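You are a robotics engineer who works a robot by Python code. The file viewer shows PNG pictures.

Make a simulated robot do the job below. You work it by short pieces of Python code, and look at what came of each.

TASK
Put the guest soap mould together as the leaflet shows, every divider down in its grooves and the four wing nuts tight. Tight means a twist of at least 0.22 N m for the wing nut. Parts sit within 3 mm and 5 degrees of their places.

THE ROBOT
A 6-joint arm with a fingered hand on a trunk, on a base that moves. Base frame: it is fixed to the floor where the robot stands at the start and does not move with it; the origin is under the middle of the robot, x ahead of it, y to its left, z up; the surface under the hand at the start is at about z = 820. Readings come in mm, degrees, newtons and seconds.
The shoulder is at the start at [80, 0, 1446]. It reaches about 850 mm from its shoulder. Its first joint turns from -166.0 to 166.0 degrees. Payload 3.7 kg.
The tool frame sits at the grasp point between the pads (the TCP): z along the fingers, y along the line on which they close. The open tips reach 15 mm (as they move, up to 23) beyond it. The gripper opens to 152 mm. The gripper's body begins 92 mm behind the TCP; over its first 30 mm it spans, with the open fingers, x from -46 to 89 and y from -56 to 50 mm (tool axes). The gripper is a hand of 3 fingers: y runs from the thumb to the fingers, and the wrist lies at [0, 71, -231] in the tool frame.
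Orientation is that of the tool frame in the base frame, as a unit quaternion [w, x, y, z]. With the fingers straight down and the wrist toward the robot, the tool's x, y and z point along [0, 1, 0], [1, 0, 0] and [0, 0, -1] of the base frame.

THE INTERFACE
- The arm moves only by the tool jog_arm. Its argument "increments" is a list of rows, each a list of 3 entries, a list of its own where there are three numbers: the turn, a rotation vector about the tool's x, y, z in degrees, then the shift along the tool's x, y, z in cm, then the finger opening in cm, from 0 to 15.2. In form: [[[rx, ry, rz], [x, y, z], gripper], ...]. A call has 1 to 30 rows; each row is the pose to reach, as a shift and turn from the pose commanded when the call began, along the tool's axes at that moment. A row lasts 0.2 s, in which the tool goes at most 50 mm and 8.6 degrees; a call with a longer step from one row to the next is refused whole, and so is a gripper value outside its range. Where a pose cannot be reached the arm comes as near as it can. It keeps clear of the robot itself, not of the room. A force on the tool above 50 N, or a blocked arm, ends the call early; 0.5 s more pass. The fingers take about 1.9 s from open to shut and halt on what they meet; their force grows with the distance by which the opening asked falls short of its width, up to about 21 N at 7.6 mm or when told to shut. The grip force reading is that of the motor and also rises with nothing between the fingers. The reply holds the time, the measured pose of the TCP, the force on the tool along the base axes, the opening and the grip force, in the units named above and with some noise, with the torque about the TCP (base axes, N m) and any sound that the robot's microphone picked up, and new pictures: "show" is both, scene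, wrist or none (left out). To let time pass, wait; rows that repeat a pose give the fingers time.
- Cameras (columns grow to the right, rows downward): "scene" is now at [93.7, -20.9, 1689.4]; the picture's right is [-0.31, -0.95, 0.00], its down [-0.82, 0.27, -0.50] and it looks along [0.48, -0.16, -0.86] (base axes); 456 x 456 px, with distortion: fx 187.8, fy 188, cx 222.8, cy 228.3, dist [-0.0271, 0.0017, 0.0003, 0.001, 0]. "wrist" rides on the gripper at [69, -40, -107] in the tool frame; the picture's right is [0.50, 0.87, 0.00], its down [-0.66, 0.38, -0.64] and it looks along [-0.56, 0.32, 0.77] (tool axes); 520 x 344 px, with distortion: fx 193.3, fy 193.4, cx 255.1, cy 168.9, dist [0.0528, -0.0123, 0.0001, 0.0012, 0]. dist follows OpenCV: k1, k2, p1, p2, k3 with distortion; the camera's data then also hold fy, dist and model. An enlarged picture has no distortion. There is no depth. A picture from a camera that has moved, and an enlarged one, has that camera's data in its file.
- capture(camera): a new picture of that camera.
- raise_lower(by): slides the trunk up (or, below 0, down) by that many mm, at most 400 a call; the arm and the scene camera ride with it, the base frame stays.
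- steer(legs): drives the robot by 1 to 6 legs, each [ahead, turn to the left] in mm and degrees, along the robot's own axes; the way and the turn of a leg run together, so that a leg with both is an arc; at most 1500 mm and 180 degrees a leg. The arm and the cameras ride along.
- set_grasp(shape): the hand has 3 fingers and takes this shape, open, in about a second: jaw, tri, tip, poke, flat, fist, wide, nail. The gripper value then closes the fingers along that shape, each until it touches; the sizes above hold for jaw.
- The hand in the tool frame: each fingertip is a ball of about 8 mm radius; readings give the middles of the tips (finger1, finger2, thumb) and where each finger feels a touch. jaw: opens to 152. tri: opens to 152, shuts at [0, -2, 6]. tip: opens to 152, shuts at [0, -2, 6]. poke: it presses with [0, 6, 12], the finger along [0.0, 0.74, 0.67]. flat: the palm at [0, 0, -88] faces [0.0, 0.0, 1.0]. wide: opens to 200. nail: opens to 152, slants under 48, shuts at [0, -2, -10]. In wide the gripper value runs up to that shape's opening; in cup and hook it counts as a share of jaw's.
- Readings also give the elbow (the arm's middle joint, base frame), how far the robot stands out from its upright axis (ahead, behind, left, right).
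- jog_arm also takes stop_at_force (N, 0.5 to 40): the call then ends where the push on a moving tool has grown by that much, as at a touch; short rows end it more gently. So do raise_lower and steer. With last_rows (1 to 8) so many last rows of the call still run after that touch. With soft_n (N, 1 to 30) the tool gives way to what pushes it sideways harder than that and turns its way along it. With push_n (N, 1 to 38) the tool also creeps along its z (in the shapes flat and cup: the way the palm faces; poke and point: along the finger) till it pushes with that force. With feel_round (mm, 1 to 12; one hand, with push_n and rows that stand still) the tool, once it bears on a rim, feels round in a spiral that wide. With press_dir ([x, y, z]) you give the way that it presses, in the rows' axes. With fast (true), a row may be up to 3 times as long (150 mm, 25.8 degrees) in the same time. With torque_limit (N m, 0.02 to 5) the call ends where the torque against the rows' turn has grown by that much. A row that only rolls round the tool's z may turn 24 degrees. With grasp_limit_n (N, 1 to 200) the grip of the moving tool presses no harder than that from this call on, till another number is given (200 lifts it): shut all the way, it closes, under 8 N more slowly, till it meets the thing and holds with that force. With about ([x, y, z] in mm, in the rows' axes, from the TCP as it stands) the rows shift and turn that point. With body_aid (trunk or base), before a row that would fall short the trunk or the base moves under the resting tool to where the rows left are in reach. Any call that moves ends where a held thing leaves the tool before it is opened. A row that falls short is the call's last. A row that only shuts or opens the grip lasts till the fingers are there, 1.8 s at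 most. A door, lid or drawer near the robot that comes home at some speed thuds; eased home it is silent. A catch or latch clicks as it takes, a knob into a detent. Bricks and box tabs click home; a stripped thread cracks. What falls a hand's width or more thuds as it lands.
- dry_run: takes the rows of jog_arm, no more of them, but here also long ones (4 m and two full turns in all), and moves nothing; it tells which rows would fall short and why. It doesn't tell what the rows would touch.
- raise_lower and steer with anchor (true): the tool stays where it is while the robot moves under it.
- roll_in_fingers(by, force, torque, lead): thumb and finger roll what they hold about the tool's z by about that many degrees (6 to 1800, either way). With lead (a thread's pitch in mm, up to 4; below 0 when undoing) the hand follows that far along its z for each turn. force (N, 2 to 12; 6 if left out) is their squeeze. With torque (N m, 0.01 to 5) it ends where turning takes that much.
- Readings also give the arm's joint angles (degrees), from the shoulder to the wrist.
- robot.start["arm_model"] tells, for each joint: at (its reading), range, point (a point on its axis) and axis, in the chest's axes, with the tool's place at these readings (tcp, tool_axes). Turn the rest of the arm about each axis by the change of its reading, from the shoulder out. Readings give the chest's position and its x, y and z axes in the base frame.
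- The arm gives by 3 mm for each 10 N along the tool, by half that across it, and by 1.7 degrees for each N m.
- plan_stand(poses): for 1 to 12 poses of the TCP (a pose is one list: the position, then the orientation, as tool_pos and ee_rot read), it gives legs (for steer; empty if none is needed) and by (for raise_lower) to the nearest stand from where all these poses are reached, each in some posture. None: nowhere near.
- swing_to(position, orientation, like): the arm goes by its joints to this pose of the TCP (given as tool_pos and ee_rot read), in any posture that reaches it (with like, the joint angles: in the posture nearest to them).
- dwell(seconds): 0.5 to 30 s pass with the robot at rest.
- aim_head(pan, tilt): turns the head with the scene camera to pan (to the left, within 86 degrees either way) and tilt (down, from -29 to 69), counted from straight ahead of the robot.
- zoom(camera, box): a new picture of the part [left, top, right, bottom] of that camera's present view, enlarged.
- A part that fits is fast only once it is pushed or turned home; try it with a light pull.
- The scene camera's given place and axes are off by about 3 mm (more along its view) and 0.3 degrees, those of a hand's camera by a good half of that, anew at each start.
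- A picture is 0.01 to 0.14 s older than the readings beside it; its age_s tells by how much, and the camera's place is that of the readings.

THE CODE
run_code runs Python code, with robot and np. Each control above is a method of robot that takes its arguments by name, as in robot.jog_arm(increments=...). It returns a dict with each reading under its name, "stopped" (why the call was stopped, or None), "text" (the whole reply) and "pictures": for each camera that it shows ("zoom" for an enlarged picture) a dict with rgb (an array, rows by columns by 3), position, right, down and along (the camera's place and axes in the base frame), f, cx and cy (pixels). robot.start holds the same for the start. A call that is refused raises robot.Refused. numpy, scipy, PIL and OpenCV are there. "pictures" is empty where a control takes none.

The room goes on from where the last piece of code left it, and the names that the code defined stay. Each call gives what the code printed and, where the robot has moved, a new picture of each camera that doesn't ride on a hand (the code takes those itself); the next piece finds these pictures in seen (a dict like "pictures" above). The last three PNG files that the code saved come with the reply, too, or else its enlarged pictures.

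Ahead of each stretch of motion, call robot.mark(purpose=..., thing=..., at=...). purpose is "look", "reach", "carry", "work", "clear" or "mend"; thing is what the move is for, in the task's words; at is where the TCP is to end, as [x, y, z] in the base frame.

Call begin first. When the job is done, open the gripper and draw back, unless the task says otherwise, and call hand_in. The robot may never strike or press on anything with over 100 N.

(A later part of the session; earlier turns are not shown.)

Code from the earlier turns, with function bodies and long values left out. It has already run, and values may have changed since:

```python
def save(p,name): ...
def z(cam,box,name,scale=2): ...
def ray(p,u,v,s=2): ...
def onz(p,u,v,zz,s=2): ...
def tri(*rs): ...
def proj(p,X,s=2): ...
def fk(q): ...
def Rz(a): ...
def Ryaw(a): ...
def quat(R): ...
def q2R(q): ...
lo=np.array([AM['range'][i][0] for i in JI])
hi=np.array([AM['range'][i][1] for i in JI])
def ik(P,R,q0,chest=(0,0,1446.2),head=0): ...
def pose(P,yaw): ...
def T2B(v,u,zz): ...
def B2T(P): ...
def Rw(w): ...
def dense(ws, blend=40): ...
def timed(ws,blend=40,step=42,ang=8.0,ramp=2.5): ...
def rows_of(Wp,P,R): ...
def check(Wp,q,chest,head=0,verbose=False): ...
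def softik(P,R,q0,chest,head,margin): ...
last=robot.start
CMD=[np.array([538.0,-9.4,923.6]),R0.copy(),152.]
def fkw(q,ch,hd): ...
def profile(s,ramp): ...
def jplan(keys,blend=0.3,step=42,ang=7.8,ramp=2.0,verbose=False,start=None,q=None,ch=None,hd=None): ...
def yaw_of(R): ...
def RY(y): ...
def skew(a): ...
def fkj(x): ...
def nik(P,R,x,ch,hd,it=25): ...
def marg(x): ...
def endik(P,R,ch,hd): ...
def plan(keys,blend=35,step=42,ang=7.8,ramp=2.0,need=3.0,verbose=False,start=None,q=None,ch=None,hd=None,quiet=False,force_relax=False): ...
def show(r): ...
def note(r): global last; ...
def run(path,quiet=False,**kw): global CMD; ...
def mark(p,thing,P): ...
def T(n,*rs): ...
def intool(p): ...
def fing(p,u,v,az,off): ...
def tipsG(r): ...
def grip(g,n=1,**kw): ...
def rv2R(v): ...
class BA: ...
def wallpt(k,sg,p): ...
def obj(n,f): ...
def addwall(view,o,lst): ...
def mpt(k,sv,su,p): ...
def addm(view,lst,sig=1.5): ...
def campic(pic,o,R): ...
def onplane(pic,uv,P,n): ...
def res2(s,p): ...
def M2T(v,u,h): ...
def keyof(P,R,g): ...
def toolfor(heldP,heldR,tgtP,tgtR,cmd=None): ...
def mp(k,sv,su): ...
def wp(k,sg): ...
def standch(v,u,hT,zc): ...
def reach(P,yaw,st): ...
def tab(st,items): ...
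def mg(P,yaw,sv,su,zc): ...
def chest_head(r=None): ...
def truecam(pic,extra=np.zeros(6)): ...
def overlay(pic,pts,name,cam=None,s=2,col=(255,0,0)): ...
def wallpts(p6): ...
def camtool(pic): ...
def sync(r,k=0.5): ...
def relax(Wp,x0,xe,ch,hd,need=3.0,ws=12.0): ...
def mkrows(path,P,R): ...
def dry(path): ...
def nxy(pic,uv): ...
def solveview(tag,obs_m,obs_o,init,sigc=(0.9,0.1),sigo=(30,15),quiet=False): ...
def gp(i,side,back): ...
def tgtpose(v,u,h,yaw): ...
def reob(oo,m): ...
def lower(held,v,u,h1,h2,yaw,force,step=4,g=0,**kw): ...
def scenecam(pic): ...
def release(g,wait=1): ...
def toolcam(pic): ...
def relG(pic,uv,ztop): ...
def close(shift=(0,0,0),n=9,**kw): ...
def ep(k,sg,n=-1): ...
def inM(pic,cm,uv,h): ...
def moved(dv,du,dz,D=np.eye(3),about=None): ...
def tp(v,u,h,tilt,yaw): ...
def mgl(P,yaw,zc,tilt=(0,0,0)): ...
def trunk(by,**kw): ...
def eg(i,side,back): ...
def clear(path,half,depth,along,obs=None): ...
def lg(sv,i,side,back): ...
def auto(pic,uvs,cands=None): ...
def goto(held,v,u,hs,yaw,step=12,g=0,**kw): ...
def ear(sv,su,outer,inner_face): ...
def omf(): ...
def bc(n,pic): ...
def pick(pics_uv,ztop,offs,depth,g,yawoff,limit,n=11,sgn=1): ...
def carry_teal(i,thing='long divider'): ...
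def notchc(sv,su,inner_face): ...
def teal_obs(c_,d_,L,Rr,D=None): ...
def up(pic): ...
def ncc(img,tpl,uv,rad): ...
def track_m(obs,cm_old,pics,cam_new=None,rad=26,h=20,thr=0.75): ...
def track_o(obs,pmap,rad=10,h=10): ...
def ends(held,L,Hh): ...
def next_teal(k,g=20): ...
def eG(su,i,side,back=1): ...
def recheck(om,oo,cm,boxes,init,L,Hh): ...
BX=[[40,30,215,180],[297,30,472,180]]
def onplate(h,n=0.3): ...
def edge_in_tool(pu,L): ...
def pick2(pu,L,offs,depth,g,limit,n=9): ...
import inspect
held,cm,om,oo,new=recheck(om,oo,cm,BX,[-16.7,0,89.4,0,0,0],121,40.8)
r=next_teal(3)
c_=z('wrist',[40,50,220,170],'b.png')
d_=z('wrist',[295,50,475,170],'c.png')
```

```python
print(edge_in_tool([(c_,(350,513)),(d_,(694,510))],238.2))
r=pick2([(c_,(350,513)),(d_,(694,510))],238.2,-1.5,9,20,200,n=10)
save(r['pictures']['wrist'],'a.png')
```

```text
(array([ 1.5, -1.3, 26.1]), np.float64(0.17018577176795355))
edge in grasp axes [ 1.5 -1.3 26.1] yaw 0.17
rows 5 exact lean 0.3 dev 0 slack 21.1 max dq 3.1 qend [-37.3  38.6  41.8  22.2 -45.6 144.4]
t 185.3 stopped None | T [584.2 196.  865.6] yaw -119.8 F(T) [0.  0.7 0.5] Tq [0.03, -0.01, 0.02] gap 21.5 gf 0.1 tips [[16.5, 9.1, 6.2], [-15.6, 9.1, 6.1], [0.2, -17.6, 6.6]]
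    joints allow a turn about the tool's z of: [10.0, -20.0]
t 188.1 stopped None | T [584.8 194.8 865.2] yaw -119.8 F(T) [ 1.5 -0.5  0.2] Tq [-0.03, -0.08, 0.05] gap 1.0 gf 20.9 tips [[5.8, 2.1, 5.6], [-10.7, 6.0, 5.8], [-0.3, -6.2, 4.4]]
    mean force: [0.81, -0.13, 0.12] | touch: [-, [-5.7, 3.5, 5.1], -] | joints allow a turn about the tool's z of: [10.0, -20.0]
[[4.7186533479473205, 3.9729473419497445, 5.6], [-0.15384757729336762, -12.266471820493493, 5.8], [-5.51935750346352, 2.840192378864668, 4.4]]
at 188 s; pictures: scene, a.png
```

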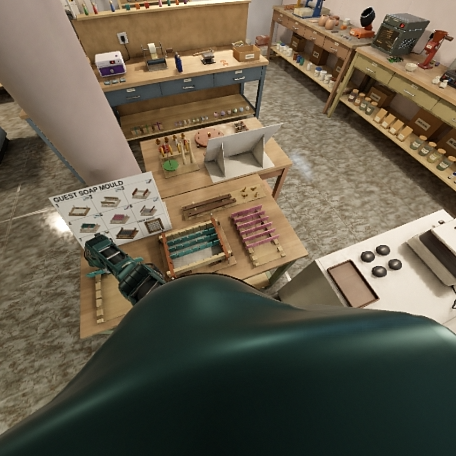

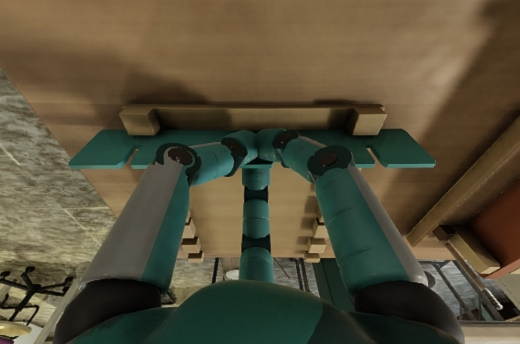

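```python
r=carry_teal(-1.5)
save(r['pictures']['wrist'],'a.png');c_=z('wrist',BX[0],'b.png');d_=z('wrist',BX[1],'c.png')
```

```text
sync [array([584.8, 194.8, 865.2]), array([585. , 194.8, 865.6])] err [ 1.3 -1.5 -0.8] [-0.06, -0.19, -0.18]
rows 16 exact lean 0.2 dev 0 slack 11.1 max dq 10.5 qend [ 12.4   7.6 106.5  38.8 -98.9 117.2]
t 191.8 stopped None | T [ 505.9 -172.3  928.7] yaw -119.7 F(T) [ 0.1 -0.5 -0.3] Tq [0.01, 0.01, 0.01] gap 1.4 gf 14.7 tips [[5.4, 3.4, 5.5], [-10.7, 6.0, 5.8], [-0.1, -7.6, 5.2]]
    touch: [-, [-5.8, 3.0, 5.1], -] | joints allow a turn about the tool's z of: [50.0, -20.0]
sync [array([ 505.9, -172.3,  928.7]), array([ 506.2, -170.8,  929.2])] err [-0.8 -1.8 -2. ] [0.23, -0.12, 0.12]
[[5.6, 3.0, 5.5], [-0.2, -12.3, 5.8], [-6.6, 3.7, 5.2]]
at 192 s; pictures: scene, a.png, b.png, c.png
```

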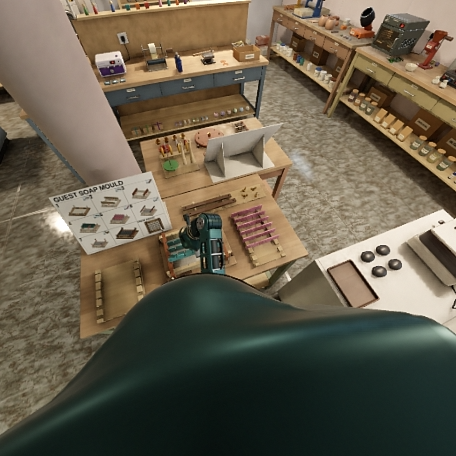

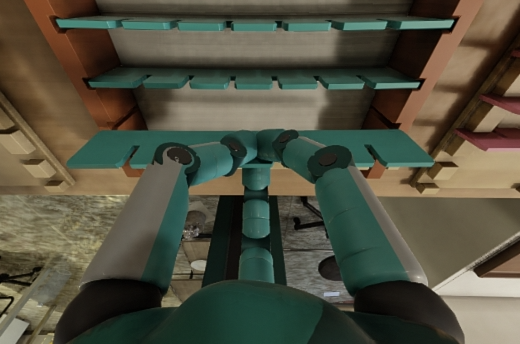

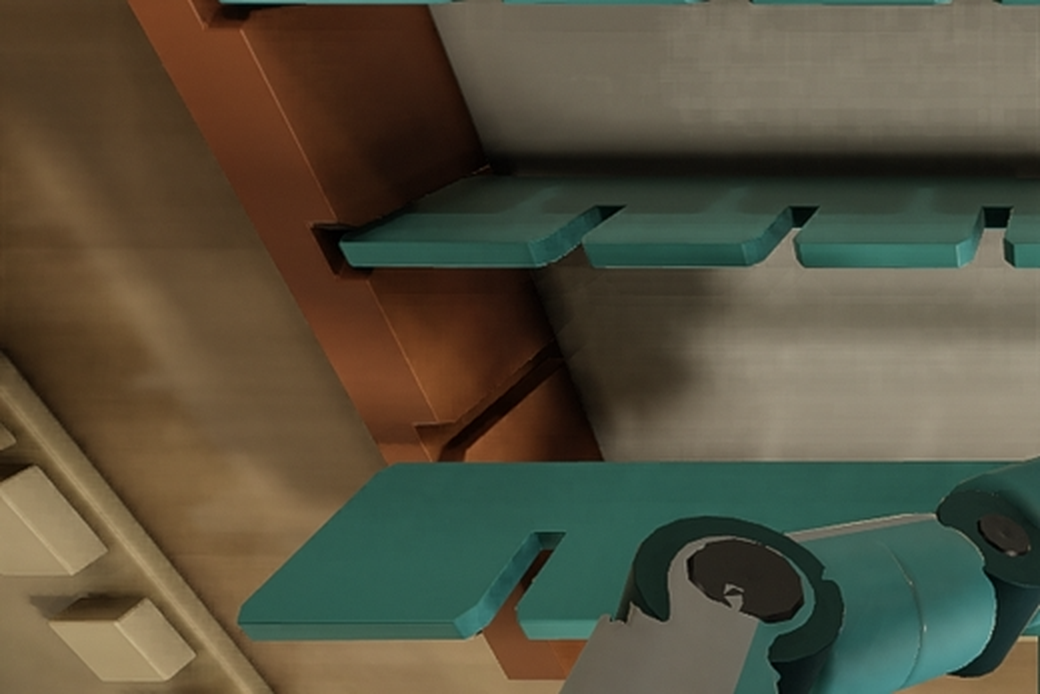

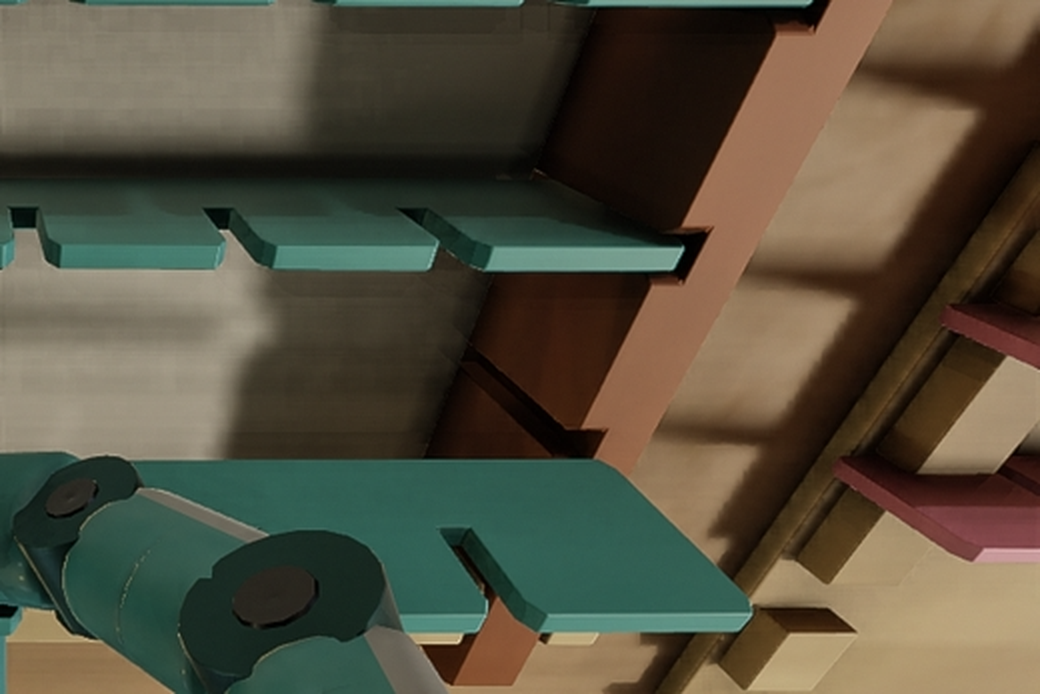

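```python
om=[(c_,eG(1,-.5,1),(311,224)),(c_,eG(1,-.5,-1),(339,277)),(c_,eG(1,-1.5,1),(414,424)),(c_,eG(1,.5,-1),(205,26)),
    (d_,eG(-1,-.5,1),(712,228)),(d_,eG(-1,-.5,-1),(684,283)),(d_,eG(-1,-1.5,1),(608,429)),(d_,eG(-1,.5,-1),(814,33))]
KL={'t':(238,623),'tn':(248,639),'to':(453,622),'so':(534,533),'si':(566,533),'b':(391,464),'e1':(374,476),'e2':(242,609)}
KR={'t':(751,615),'tn':(742,631),'to':(548,615),'so':(471,528),'si':(440,528),'b':(595,460),'e2':(752,602)}
oo=teal_obs(c_,d_,KL,KR)
held,cm=solveview('t4',om,oo,[-51,0,93,0,0,0],sigc=(1.2,0.12));ends(held,121,40.8)
```

```text
t4 cam [0.51, 0.54, -0.11, -0.04, 0.04, 0.03] 
  obj in mould [-53.13, -0.61, 95.44] tilt [1.46, -3.14, -0.43] sd [0.17, 0.37, 0.2, 0.18, 0.3, 0.12] rms 1.39 bad [(0, [-2.3, -2.7]), (9, [3.1, 1.8]), (13, [2.6, -0.2]), (17, [-3.8, 0.1])]
bottom ends [array([-50.1, 121.4,  57.8]), array([ -51.7, -120.5,   51.6])]
at 192 s; pictures: none, as the robot has not moved
```

```python
r=goto(held,-50.7,0,[89.6],0,step=4)
held,cm,om,oo,new=recheck(om,oo,cm,BX,[-50.7,0,89.6,0,0,0],121,40.8)
```

```text
rows 3 exact lean 3.4 dev 0 slack 12.3 max dq 2.0 qend [ 11.    9.6 102.9  36.7 -99.7 117.8]
t 192.9 stopped None | T [ 508.3 -171.2  922.7] yaw -119.4 F(T) [0.2 0.3 0. ] Tq [0.02, 0.01, -0.03] gap 1.4 gf 14.6 tips [[5.4, 3.4, 5.5], [-10.7, 6.0, 5.8], [-0.1, -7.6, 5.2]]
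    touch: [-, [-5.7, 3.5, 4.5], -] | joints allow a turn about the tool's z of: [50.0, -20.0]
  held shift [([-0.2, -0.1], 4), ([0.2, 0.4], 6)]
  tracked 8
re cam [-0.01, 0.44, 0.05, -0.03, -0.03, -0.11] 
  obj in mould [-49.85, 0.14, 89.92] tilt [0.02, -0.09, -0.12] sd [0.15, 0.37, 0.19, 0.17, 0.3, 0.12] rms 2.90 bad [(0, [-3.4, -4.3]), (2, [16.4, 5.4]), (9, [3.0, 1.8]), (13, [2.6, -0.2]), (17, [-3.8, 0.1])]
bottom ends [array([-49.5, 121.2,  49.2]), array([ -50. , -120.8,   49.1])]
at 193 s; pictures: scene, b.png, c.png
```

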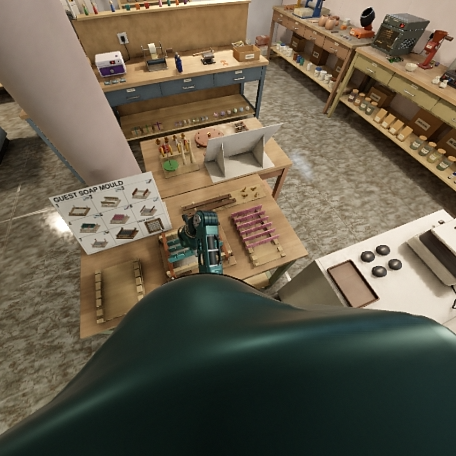

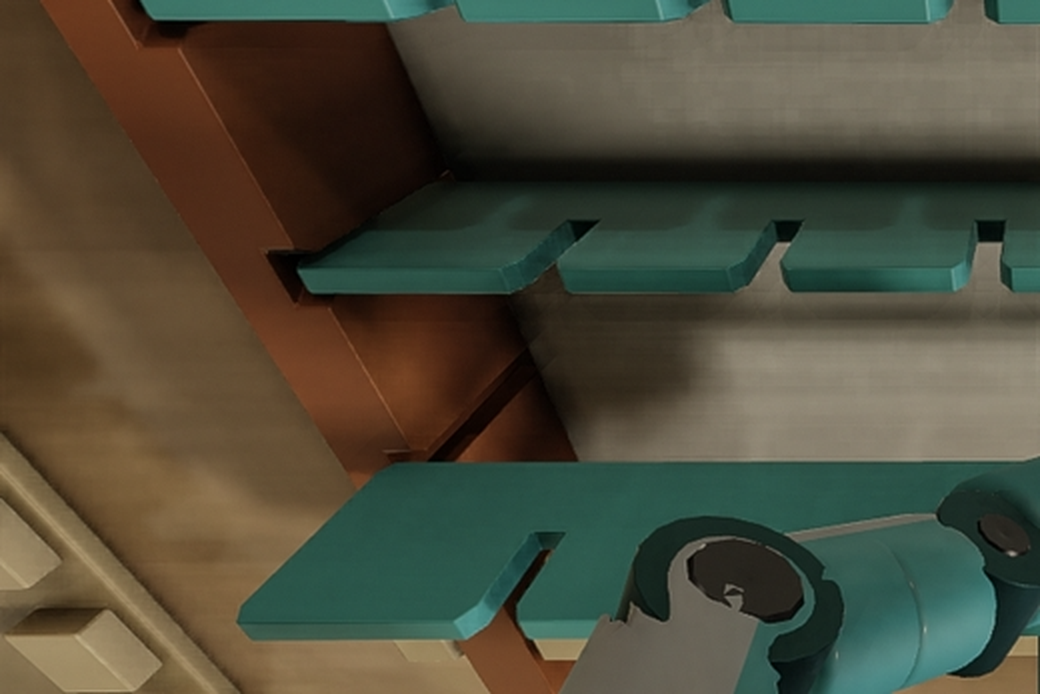

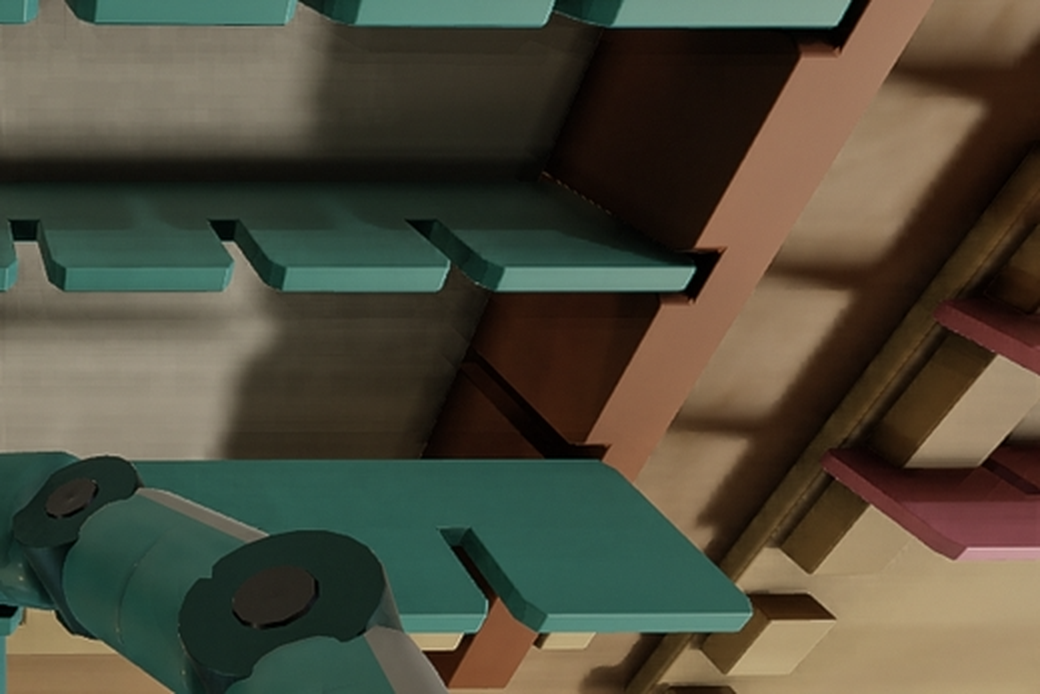

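```python
r=lower(held,-50.6,0,88,42.5,0,5,step=4)
save(r['pictures']['wrist'],'a.png');c_=z('wrist',[20,30,215,190],'b.png');d_=z('wrist',[297,30,492,190],'c.png')
```

```text
rows 14 exact lean 3.5 dev 0 slack 12.4 max dq 0.7 qend [ 11.    8.2  94.3  36.1 -91.8 111.8]
t 196.3 stopped stopped in row 14: the force on the tool changed by as much as was asked; the commanded pose now lies on the row's line, as far along as the tool got | T [ 507.9 -169.8  879.5] yaw -119.0 F(T) [ 0.6 -0.1  0.2] Tq [-0.02, -0.01, 0.0] gap 1.4 gf 17.6 tips [[5.4, 3.4, 5.5], [-10.7, 6.0, 5.8], [-0.5, -6.1, 5.0]]
    touch: [-, [-6.2, 2.4, 4.9], -] | joints allow a turn about the tool's z of: [50.0, -40.0] | stopped in row 14: the force on the tool changed by as much as was asked; the commanded pose now lies on the row's line, as far along as the tool got
asked to sink 47.4, sank 43.2
at 196 s; pictures: scene, a.png, b.png, c.png
```

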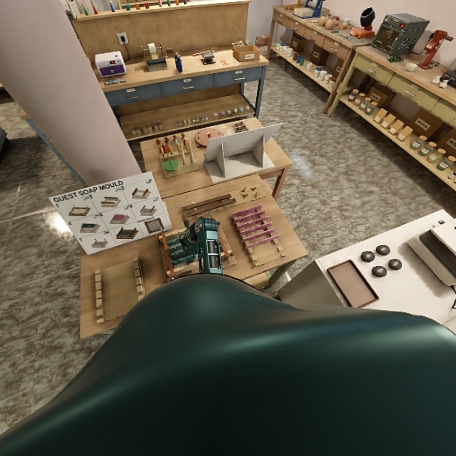

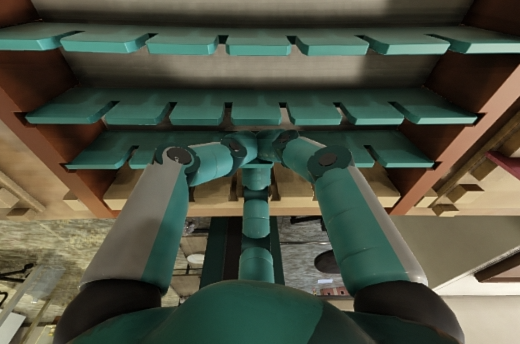

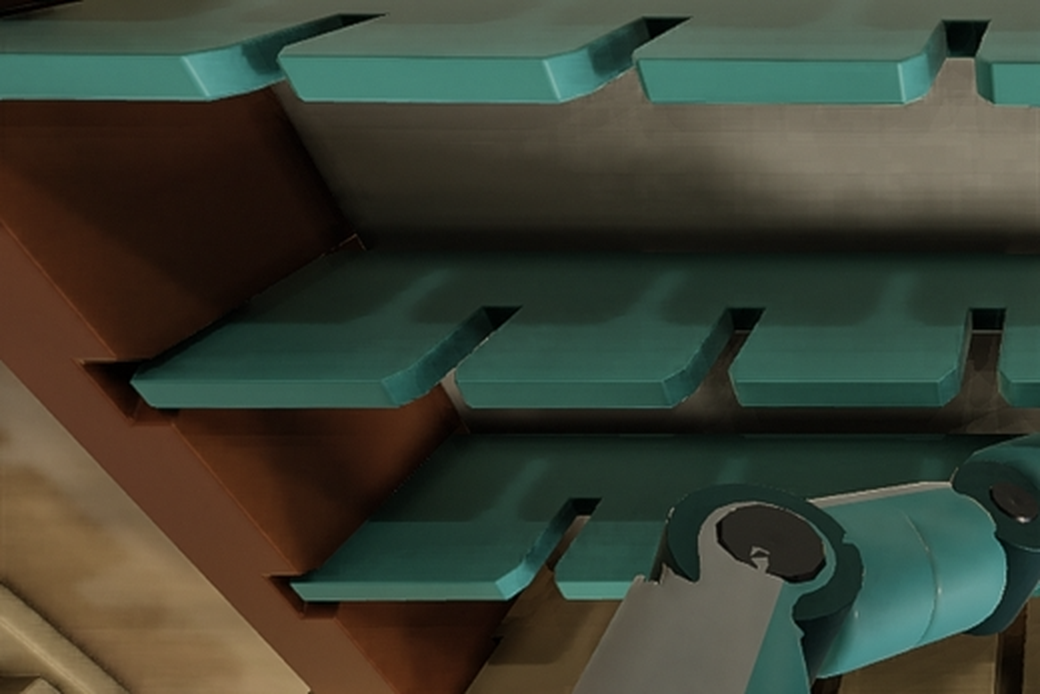

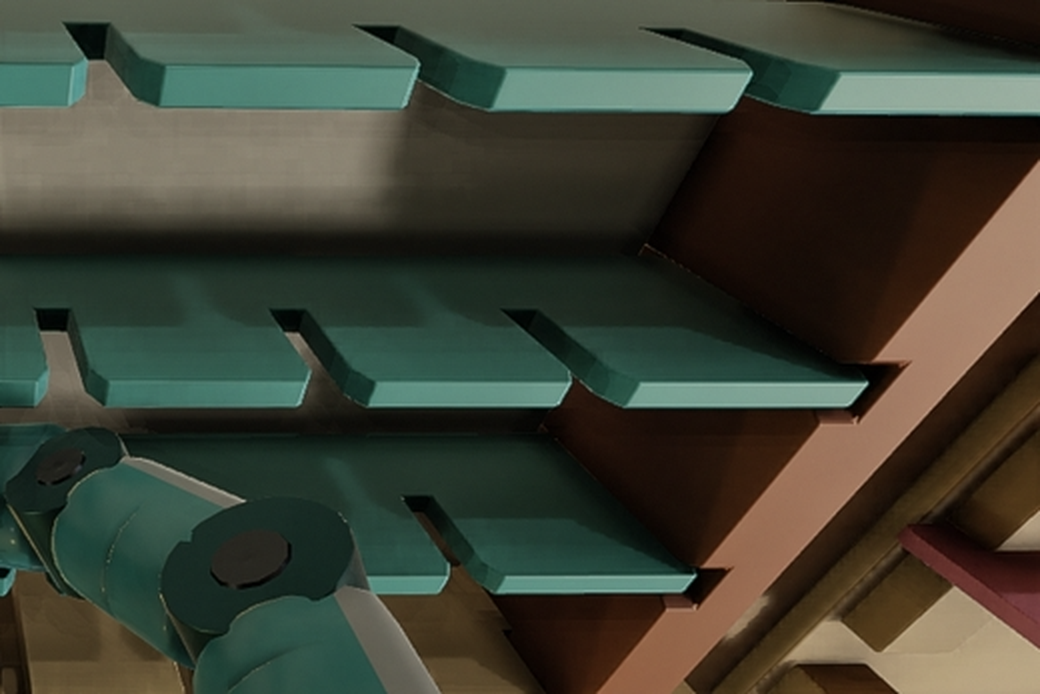

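```python
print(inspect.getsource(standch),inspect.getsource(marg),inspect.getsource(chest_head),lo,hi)
print({k:v for k,v in last.items() if k not in('pictures','text')})
for (yp,yq) in ((-120,-30),(60,150),(60,-30)):
    print('pick',yp,'place',yq)
    for sv,su in ((148,-150),(165,-250),(170,-300),(170,-350)):
        for zc in (1280,1340,1400,1460):
            a=[int(mg((473+38.2*k,-486,(865,935)),yp,sv,su,zc)) for k in range(6)]
            b=[int(mg((555,-169.6+u,(895,940)),yq,sv,su,zc)) for u in (85,51,17,-17,-51,-85)]
            print(sv,su,zc,a,b)
```

```text
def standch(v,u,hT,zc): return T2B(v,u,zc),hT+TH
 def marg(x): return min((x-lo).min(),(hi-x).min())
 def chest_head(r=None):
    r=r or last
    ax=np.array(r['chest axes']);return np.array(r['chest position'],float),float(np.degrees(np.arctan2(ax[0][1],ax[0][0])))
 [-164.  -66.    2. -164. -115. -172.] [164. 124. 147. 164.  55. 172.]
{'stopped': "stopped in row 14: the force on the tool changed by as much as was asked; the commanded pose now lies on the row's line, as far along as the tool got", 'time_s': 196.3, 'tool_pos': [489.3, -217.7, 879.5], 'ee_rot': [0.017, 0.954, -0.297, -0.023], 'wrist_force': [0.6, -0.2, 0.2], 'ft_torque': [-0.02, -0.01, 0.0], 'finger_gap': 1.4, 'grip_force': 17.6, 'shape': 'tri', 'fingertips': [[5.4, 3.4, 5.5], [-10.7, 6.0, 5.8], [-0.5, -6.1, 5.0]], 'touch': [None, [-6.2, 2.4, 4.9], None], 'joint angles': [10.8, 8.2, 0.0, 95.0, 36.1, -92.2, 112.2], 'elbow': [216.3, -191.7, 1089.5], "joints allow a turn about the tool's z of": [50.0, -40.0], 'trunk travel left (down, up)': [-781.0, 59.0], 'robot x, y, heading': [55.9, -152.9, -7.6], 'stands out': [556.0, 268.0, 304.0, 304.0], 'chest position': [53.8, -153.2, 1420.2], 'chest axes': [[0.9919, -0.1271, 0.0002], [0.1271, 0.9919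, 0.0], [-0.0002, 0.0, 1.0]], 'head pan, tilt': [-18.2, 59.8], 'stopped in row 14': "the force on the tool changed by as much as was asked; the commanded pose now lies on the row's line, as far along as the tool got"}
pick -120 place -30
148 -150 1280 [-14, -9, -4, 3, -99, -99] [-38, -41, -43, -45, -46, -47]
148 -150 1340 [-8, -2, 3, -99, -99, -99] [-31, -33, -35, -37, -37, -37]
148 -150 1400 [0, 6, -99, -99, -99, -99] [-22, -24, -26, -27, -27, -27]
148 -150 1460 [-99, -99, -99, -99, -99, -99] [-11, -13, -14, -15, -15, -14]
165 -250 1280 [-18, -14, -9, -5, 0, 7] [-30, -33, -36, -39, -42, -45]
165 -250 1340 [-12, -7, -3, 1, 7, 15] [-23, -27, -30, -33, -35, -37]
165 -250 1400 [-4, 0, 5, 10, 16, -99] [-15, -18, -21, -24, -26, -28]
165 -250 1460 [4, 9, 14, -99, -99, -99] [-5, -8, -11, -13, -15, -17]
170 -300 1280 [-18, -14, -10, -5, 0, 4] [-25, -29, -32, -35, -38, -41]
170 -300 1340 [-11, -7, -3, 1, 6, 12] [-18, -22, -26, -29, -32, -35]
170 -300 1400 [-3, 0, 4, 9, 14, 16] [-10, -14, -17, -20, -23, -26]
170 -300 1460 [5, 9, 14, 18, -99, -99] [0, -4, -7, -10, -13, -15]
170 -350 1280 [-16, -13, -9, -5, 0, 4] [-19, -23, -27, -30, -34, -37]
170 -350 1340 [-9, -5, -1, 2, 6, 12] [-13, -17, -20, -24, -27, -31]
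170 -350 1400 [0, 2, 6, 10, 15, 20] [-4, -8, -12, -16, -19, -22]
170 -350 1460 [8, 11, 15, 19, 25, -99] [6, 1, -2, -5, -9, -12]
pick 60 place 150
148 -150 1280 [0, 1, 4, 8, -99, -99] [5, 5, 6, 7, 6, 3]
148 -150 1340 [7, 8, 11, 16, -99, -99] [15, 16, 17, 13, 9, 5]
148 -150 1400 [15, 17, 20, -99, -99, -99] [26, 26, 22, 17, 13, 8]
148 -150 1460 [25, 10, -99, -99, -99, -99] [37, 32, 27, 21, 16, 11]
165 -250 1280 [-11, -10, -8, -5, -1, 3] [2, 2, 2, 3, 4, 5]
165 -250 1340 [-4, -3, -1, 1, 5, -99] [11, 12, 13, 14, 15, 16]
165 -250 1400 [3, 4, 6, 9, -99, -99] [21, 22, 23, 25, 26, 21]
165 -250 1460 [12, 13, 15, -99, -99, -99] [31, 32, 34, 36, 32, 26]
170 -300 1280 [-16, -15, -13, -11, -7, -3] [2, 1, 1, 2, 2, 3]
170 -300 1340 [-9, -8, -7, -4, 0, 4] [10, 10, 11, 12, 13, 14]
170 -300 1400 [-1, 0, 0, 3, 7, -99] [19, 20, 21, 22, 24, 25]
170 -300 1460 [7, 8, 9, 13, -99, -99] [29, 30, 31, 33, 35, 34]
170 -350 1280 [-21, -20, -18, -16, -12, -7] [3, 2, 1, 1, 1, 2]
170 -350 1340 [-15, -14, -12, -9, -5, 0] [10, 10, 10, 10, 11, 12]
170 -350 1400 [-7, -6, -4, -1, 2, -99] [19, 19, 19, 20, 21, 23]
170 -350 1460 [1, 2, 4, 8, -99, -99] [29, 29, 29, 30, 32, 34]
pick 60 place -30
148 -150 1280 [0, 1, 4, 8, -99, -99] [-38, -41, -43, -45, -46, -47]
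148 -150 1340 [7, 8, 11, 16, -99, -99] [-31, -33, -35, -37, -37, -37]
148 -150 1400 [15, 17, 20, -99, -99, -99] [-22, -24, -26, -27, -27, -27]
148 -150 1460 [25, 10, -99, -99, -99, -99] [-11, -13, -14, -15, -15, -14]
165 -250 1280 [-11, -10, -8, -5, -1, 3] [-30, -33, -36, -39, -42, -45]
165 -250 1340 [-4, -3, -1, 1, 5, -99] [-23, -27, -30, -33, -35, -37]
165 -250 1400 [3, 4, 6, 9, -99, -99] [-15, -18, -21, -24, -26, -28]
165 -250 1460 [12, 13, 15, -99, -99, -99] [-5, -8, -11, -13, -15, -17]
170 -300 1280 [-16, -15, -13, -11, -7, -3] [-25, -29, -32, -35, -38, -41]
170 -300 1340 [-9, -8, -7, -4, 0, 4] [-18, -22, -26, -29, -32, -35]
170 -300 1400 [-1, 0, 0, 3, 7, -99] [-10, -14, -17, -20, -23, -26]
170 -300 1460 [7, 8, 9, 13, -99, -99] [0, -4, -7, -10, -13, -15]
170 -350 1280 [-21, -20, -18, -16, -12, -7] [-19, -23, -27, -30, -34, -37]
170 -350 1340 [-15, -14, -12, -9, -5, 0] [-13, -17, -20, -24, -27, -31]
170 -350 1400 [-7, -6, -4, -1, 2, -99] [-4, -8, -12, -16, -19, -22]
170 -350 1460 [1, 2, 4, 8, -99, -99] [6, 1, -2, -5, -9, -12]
at 196 s; pictures: none, as the robot has not moved
```

```python
yp,yq=-120,-30
for sv in (110,140,170):
  for su in (-380,-410):
    for zc in (1340,1400,1440,1475):
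        a=[int(mg((473+38.2*k,-486,(865,935)),yp,sv,su,zc)) for k in range(6)]
        b=[int(mg((555,-169.6+u,(895,940)),yq,sv,su,zc)) for u in (85,51,17,-17,-51,-85)]
        print(sv,su,zc,a,b)
print(reach((555,-254,940),-30,(60,-400,0,1475)),reach((555,-254,895),-30,(60,-400,0,1475)))
sc_=robot.capture(camera='scene')['pictures']['scene']
p=z('scene',[200,170,320,290],'a.png')
```

```text
110 -380 1340 [-2, 1, 5, 10, 16, 23] [-99, -5, -10, -14, -18, -21]
110 -380 1400 [6, 10, 14, 19, 25, -99] [-99, -99, 0, -4, -8, -12]
110 -380 1440 [12, 16, 20, 25, -99, -99] [-99, -99, -99, -99, -99, -3]
110 -380 1475 [18, 21, 26, 9, -99, -99] [-99, -99, -99, -99, -99, -99]
110 -410 1340 [0, 2, 6, 11, 16, 23] [-99, 0, -6, -11, -15, -18]
110 -410 1400 [8, 11, 15, 20, 25, -99] [-99, -99, -99, 0, -5, -9]
110 -410 1440 [14, 17, 21, 26, 6, -99] [-99, -99, -99, -99, -99, -99]
110 -410 1475 [20, 23, 27, 22, -99, -99] [-99, -99, -99, -99, -99, -99]
140 -380 1340 [-4, -1, 2, 6, 11, 17] [-5, -10, -14, -18, -22, -25]
140 -380 1400 [3, 7, 10, 15, 20, 21] [-99, 0, -5, -9, -13, -16]
140 -380 1440 [9, 13, 17, 21, 26, -99] [-99, -99, 1, -2, -6, -9]
140 -380 1475 [15, 18, 22, 27, -99, -99] [-99, -99, -99, -99, 1, -2]
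140 -410 1340 [-3, 0, 3, 7, 12, 17] [0, -6, -10, -15, -19, -22]
140 -410 1400 [5, 9, 12, 16, 21, 26] [-99, 4, -1, -6, -10, -13]
140 -410 1440 [12, 15, 18, 22, 27, -99] [-99, -99, -99, 1, -2, -6]
140 -410 1475 [17, 20, 24, 28, 13, -99] [-99, -99, -99, -99, -99, 0]
170 -380 1340 [-7, -4, 0, 3, 7, 12] [-9, -13, -17, -21, -24, -28]
170 -380 1400 [1, 4, 8, 11, 16, 21] [0, -4, -9, -13, -16, -19]
170 -380 1440 [7, 10, 14, 17, 22, 24] [7, 2, -2, -6, -9, -13]
170 -380 1475 [13, 16, 19, 23, 28, -99] [-99, -99, 4, 0, -3, -6]
170 -410 1340 [-5, -2, 0, 4, 8, 13] [-4, -9, -14, -18, -21, -25]
170 -410 1400 [3, 6, 9, 13, 17, 22] [4, 0, -5, -9, -13, -16]
170 -410 1440 [10, 12, 15, 19, 23, 28] [-99, 6, 1, -2, -6, -10]
170 -410 1475 [15, 18, 21, 25, 29, -99] [-99, -99, -99, 3, 0, -3]
(array([ -13.1,   36.2,   50.6,   29. , -115.2,   48.9]), np.float64(-0.22106185274017776)) (array([ -13.1,   41.5,   29.8,   26.6, -101.5,   41.3]), np.float64(13.488742634298859))
at 196 s; pictures: a.png
```

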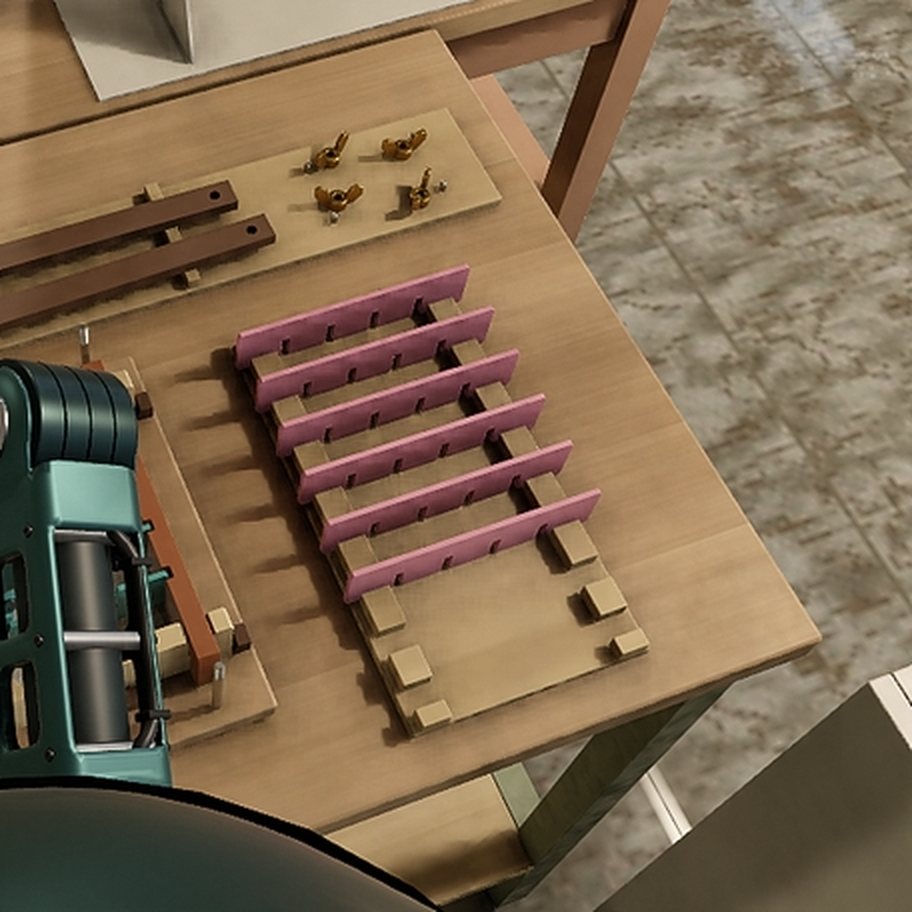

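```python
print('here')
for zc in (1340,1360,1380,1400,1420):
    print(zc,[[mgl((473+38.2*k,-486,zz),60,zc) for zz in (865,)] for k in range(6)] if False else '', [int(mg((473+38.2*k,-486,(865,900)),60,148,-150,zc)) for k in range(6)],[int(mg((555,-169.6+u,(885,945)),150,148,-150,zc)) for u in (85,51,17,-17,-51,-85)])
for sv,su in ((160,-380),(170,-380),(160,-400),(170,-400)):
    for zc in (1320,1340,1360,1380,1400,1420):
        print(sv,su,zc,[int(mg((473+38.2*k,-486,(865,900)),60,sv,su,zc)) for k in (3,4,5)],[int(mg((555,-169.6+u,(885,945)),150,sv,su,zc)) for u in (85,51,17,-17,-51,-85)])
print('bars')
for sv,su in ((148,-150),(170,-380),(170,-400)):
    for zc in (1100,1150,1200,1250):
        print(sv,su,zc,[[int(mg((v_,u_,(840,880)),y,sv,su,zc)) for y in (120,180,-120)] for v_,u_ in ((755,-322),(797,-308))])
```

```text
here
1340  [12, 13, 16, 20, -99, -99] [14, 15, 17, 13, 9, 5]
1360  [14, 16, 20, -99, -99, -99] [18, 19, 18, 14, 10, 6]
1380  [17, 19, 23, -99, -99, -99] [21, 23, 20, 16, 11, 7]
1400  [21, 23, 22, -99, -99, -99] [25, 26, 22, 17, 12, 8]
1420  [24, 26, -99, -99, -99, -99] [29, 28, 23, 18, 13, 9]
160 -380 1320 [-9, -5, 1] [9, 8, 8, 7, 8, 8]
160 -380 1340 [-6, -2, 4] [12, 11, 10, 10, 11, 11]
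160 -380 1360 [-4, 0, 8] [14, 14, 13, 13, 14, 15]
160 -380 1380 [-1, 3, -99] [17, 17, 16, 17, 17, 18]
160 -380 1400 [2, 7, -99] [20, 20, 19, 20, 20, 22]
160 -380 1420 [5, 11, -99] [23, 23, 23, 23, 24, 25]
170 -380 1320 [-10, -6, 0] [8, 7, 6, 6, 7, 7]
170 -380 1340 [-7, -3, 2] [10, 10, 9, 9, 10, 10]
170 -380 1360 [-4, 0, 5] [13, 12, 12, 12, 13, 14]
170 -380 1380 [-2, 2, 9] [16, 15, 15, 16, 16, 17]
170 -380 1400 [1, 5, -99] [19, 18, 18, 19, 19, 21]
170 -380 1420 [4, 9, -99] [22, 21, 21, 22, 23, 24]
160 -400 1320 [-11, -6, 0] [10, 9, 8, 8, 8, 8]
160 -400 1340 [-8, -4, 2] [12, 11, 11, 10, 11, 11]
160 -400 1360 [-5, -1, 6] [15, 14, 13, 13, 14, 14]
160 -400 1380 [-2, 2, -99] [18, 17, 16, 16, 17, 18]
160 -400 1400 [0, 5, -99] [21, 20, 19, 19, 20, 21]
160 -400 1420 [3, 9, -99] [24, 23, 23, 23, 23, 24]
170 -400 1320 [-12, -8, -2] [9, 7, 7, 6, 6, 7]
170 -400 1340 [-9, -5, 0] [11, 10, 9, 9, 9, 10]
170 -400 1360 [-6, -2, 4] [14, 13, 12, 12, 13, 13]
170 -400 1380 [-3, 0, 7] [17, 16, 15, 15, 16, 17]
170 -400 1400 [0, 4, -99] [20, 19, 18, 18, 19, 20]
170 -400 1420 [2, 7, -99] [23, 22, 21, 22, 22, 23]
bars
148 -150 1100 [[26, 6, -99], [-99, 7, -99]]
148 -150 1150 [[30, 7, -99], [-99, 8, -99]]
148 -150 1200 [[25, 9, -99], [-99, -99, -99]]
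148 -150 1250 [[-99, 11, -99], [-99, -99, -99]]
170 -380 1100 [[9, -3, 12], [3, -1, 25]]
170 -380 1150 [[13, -3, 17], [-99, -1, 24]]
170 -380 1200 [[19, -2, 22], [-99, 0, 11]]
170 -380 1250 [[25, -1, 29], [-99, 0, -99]]
170 -400 1100 [[9, -1, 13], [-99, 0, 26]]
170 -400 1150 [[13, -1, 18], [-99, 0, 23]]
170 -400 1200 [[19, 0, 23], [-99, 1, 8]]
170 -400 1250 [[25, 0, 30], [-99, 2, -99]]
at 196 s; pictures: none, as the robot has not moved
```

```python
Tn=B2T(CMD[0]);print(Tn,keyof(*CMD))
st=(CMD[0],CMD[1],13,keyof(*CMD)[1])
path=plan([keyof(CMD[0]+[0,0,22],CMD[1],13),(T2B(Tn[0],Tn[1]-20,935),-112,14),(T2B(473,-486,935),60,15),(T2B(473,-486,896),60,15)],blend=[10,22,22],start=st,verbose=True)
print(dry(path))
```

```text
[ 507.9 -169.8  879.5] (array([ 489.3, -217.7,  879.5]), np.float64(-119.08489879975536), np.float64(0.0), (np.float64(-1.077181596385509), np.float64(3.097284379252293)))
[ 507.2 -170.2  887.6] -119 lean 3.3 13 [ 11.1   8.3  96.6  36.4 -93.9 112.8]
[ 509.7 -175.2  909.8] -117 lean 2.4 13 [ 12.2   9.3 100.   37.8 -98.4 113. ]
[ 510.8 -183.6  925.8] -114 lean 1.6 14 [  13.7   10.4  102.    39.2 -102.7  111.1]
[ 508.5 -192.3  933.2] -111 lean 1.4 14 [  15.2   11.1  102.6   40.5 -106.4  108. ]
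[ 505.9 -200.5  935.3] -107 lean 1.3 14 [  16.7   11.6  102.4   41.5 -109.3  104.3]
[ 505.4 -208.   935.2] -104 lean 1.5 14 [  18.    12.   101.7   42.1 -111.2  100.5]
[ 507.8 -214.9  934.2] -102 lean 2.5 14 [  19.    12.3  101.    42.3 -112.    96.9]
[ 512.3 -221.7  933.2] -100 lean 4.2 14 [  19.8   12.5  100.5   42.2 -112.    93.5]
[ 515.9 -228.3  932.1] -98 lean 6.0 14 [  20.4   12.6  100.2   41.6 -112.    90.3]
[ 518.9 -235.   931.1] -96 lean 8.0 14 [  20.8   12.5  100.2   40.6 -112.    86.9]
[ 521.4 -242.3  930.1] -94 lean 10.5 14 [  21.1   12.1  100.6   39.1 -112.    83.1]
[ 523.5 -250.6  928.8] -92 lean 13.5 14 [  21.3   11.6  101.3   37.  -112.    78.3]
[ 525.4 -260.6  927.3] -88 lean 17.3 14 [  21.5   10.8  102.1   34.1 -112.    72. ]
[ 526.9 -272.8  925.6] -83 lean 21.8 14 [  21.7    9.8  102.9   30.2 -112.    64. ]
[ 528.1 -287.4  923.9] -77 lean 26.8 14 [  22.2    8.8  103.6   25.4 -112.    53.7]
[ 528.6 -304.2  922.4] -68 lean 31.6 14 [  22.9    7.9  103.9   19.5 -112.    41.4]
[ 528.7 -322.1  921.2] -56 lean 35.5 14 [  24.     7.5  103.6   12.7 -112.    27. ]
[ 528.1 -340.4  920.5] -40 lean 37.8 14 [  25.4    7.8  102.6    5.3 -112.    11.3]
[ 526.6 -358.5  920.2] -23 lean 37.9 14 [  26.8    9.   101.    -2.4 -112.    -4.9]
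[ 523.8 -375.9  920.5] -7 lean 35.7 15 [  28.1   11.1   98.7  -10.  -112.   -20.8]
[ 519.3 -391.9  921.3] 6 lean 31.5 15 [  29.1   13.8   95.8  -17.  -112.   -35.3]
[ 513.4 -405.6  922.7] 16 lean 26.2 15 [  29.8   16.7   92.4  -23.2 -112.   -47.9]
[ 507.  -416.5  924.5] 23 lean 20.6 15 [  30.2   19.5   88.9  -28.3 -112.   -58. ]
[ 500.9 -424.5  926.5] 27 lean 15.5 15 [  30.3   22.    85.5  -32.3 -112.   -65.8]
[ 495.7 -430.2  928.3] 31 lean 11.1 15 [  30.3   24.    82.5  -35.3 -112.   -71.5]
[ 491.4 -434.4  929.9] 33 lean 7.8 15 [  30.4   25.6   79.9  -37.4 -112.   -75.5]
[ 487.7 -437.6  931.3] 35 lean 5.2 15 [  30.5   26.8   77.9  -38.8 -112.   -78.4]
[ 484.1 -440.1  932.5] 36 lean 3.2 15 [  30.7   27.7   76.5  -39.8 -112.   -80.8]
[ 480.2 -442.2  933.7] 38 lean 1.4 15 [  31.1   28.4   75.5  -40.4 -112.   -83.1]
[ 477.2 -445.7  934.6] 40 lean 0.5 15 [  31.6   28.8   74.8  -40.8 -111.3  -85.7]
[ 476.  -451.7  935.1] 42 lean 0.7 15 [  32.2   29.1   74.3  -41.  -109.5  -88.6]
[ 476.5 -460.3  935.2] 46 lean 0.7 15 [  32.9   29.4   73.9  -41.  -106.8  -91.7]
[ 478.5 -470.9  934.8] 50 lean 0.2 15 [  33.7   29.6   73.4  -40.9 -103.2  -94.8]
[ 480.8 -481.5  931.8] 54 lean 0.5 15 [ 34.4  29.6  72.6 -40.7 -99.  -97.5]
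[ 479.9 -487.7  921.9] 57 lean 0.7 15 [ 35.   29.1  71.4 -40.3 -94.9 -99.4]
[ 473.6 -486.   904. ] 60 lean 0.1 15 [  35.4   27.9   69.6  -39.8  -91.5 -100.1]
[ 473. -486.  896.] 60 lean 0.0 15 [ 35.5  27.6  68.4 -39.6 -89.9 -99.5]
rows 37 relaxed lean 37.9 dev 51 slack 0.0 max dq 16.3 qend [ 35.5  27.6  68.4 -39.6 -89.9 -99.5]
True
at 196 s; pictures: scene
```

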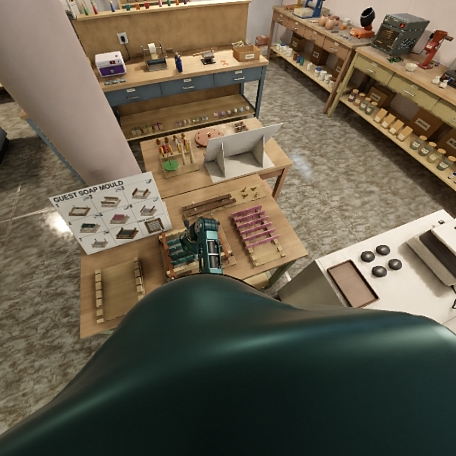

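```python
def handpts(g):
    r=8+g/2;out=[]
    for az in (30,150,270):
        d=np.array([np.cos(np.radians(az)),np.sin(np.radians(az)),0])
        for rr,zz,rad in ((r,6,9),(r+10,-7,11),(r+20,-19,13),(r+36,-30,14),(r+50,-42,17),(r+40,-70,17),(40,-100,20)): out.append((d*rr+[0,0,zz],rad))
    out.append((np.array([69,-40,-115.]),35));out.append((np.array([0,0,-120.]),56))
    return out
def handlow(path):
    return [int(min((p+R@x)[2]-rad for x,rad in handpts(g))) for p,R,g in path]
for mids in ([(560,-290,945,-55),(545,-400,945,-10)],[(600,-260,945,-60),(560,-400,945,-15)],[(620,-260,940,-60),(570,-400,940,-15)],[(590,-260,965,-60),(560,-400,965,-15)]):
    ks=[keyof(CMD[0]+[0,0,22],CMD[1],13),(T2B(Tn[0]+15,Tn[1]-10,mids[0][2]-5),-110,14)]+[(T2B(*m[:3]),m[3],15) for m in mids]+[(T2B(478,-480,935),57,15),(T2B(473,-486,896),60,15)]
    path=plan(ks,blend=[10,25,40,40,20],start=st)
    print(handlow(path))
```

```text
rows 32 relaxed lean 4.7 dev 64 slack 0.0 max dq 12.1 qend [ 35.5  27.6  68.4 -39.6 -89.9 -99.5]
[872, 896, 914, 923, 925, 924, 923, 921, 921, 921, 922, 923, 925, 926, 927, 928, 928, 927, 927, 926, 925, 924, 923, 923, 922, 922, 921, 921, 917, 907, 889, 881]
rows 30 relaxed lean 3.3 dev 40 slack 0.0 max dq 11.4 qend [ 35.5  27.6  68.4 -39.6 -89.9 -99.5]
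[873, 898, 916, 924, 926, 925, 924, 924, 924, 925, 926, 927, 927, 928, 929, 929, 929, 928, 927, 925, 924, 923, 923, 922, 922, 921, 918, 908, 889, 881]
rows 28 relaxed lean 3.3 dev 24 slack 0.0 max dq 11.0 qend [ 35.5  27.6  68.4 -39.6 -89.9 -99.5]
[873, 898, 914, 920, 921, 921, 920, 920, 921, 922, 922, 923, 924, 924, 924, 924, 923, 923, 922, 921, 921, 920, 920, 920, 918, 908, 890, 881]
rows 30 relaxed lean 3.3 dev 58 slack 0.0 max dq 12.6 qend [ 35.5  27.6  68.4 -39.6 -89.9 -99.5]
[873, 900, 927, 941, 945, 944, 943, 942, 942, 943, 944, 945, 946, 946, 947, 947, 946, 945, 942, 940, 937, 934, 932, 929, 927, 925, 920, 908, 890, 881]
at 196 s; pictures: none, as the robot has not moved
```

```python
mark('clear','long divider',CMD[0]+[0,0,50])
r=release(13);CMD[0]=0.5*(CMD[0]+np.array(r['tool_pos']));Tn=B2T(CMD[0])
mark('reach','cross divider',T2B(473,-486,866))
ks=[keyof(CMD[0]+[0,0,22],CMD[1],13),(T2B(Tn[0]+15,Tn[1]-10,938),-110,14),(T2B(615,-260,943),-60,15),(T2B(568,-400,943),-15,15),(T2B(478,-480,935),57,15),(T2B(473,-486,896),60,15)]
path=plan(ks,blend=[10,25,40,40,20]);print(handlow(path))
if dry(path) and min(handlow(path)[3:-4])>915:
    r=run(path,show='wrist');sync(r,0.7)
    save(r['pictures']['wrist'],'a.png');c_=z('wrist',[70,50,250,170],'b.png');d_=z('wrist',[265,50,445,170],'c.png')
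```

```text
t 197.3 stopped None | T [ 508.2 -169.8  879.6] yaw -119.1 F(T) [ 0.3 -0.1  1.6] Tq [0.02, 0.08, -0.03] gap 14.1 gf 0.0 tips [[13.3, 7.9, 6.1], [-12.8, 7.3, 5.8], [0.3, -14.7, 5.4]]
    mean force: [0.08, -0.02, 0.87] | touch: [-, [-34.4, 19.7, -3.8], -] | joints allow a turn about the tool's z of: [50.0, -40.0]
rows 28 relaxed lean 3.3 dev 29 slack 0.0 max dq 11.3 qend [ 35.6  27.6  68.4 -39.6 -89.9 -99.5]
[873, 899, 916, 923, 924, 923, 923, 923, 923, 924, 925, 926, 927, 927, 927, 927, 926, 925, 924, 923, 922, 922, 921, 921, 918, 908, 890, 881]
t 203.3 stopped None | T [ 473.6 -485.8  896. ] yaw 60.0 F(T) [ 0.4 -0.5  0. ] Tq [0.01, 0.01, 0.01] gap 13.8 gf 0.1 tips [[12.3, 8.0, 5.6], [-14.2, 8.2, 6.7], [0.3, -14.7, 5.4]]
    joints allow a turn about the tool's z of: [80.0, -60.0]
sync [array([ 473.6, -485.8,  896. ]), array([ 473.9, -485.7,  897. ])] err [0.8 0.2 0.5] [0.16, 0.33, -0.0]
at 203 s; pictures: scene, a.png, b.png, c.png
```

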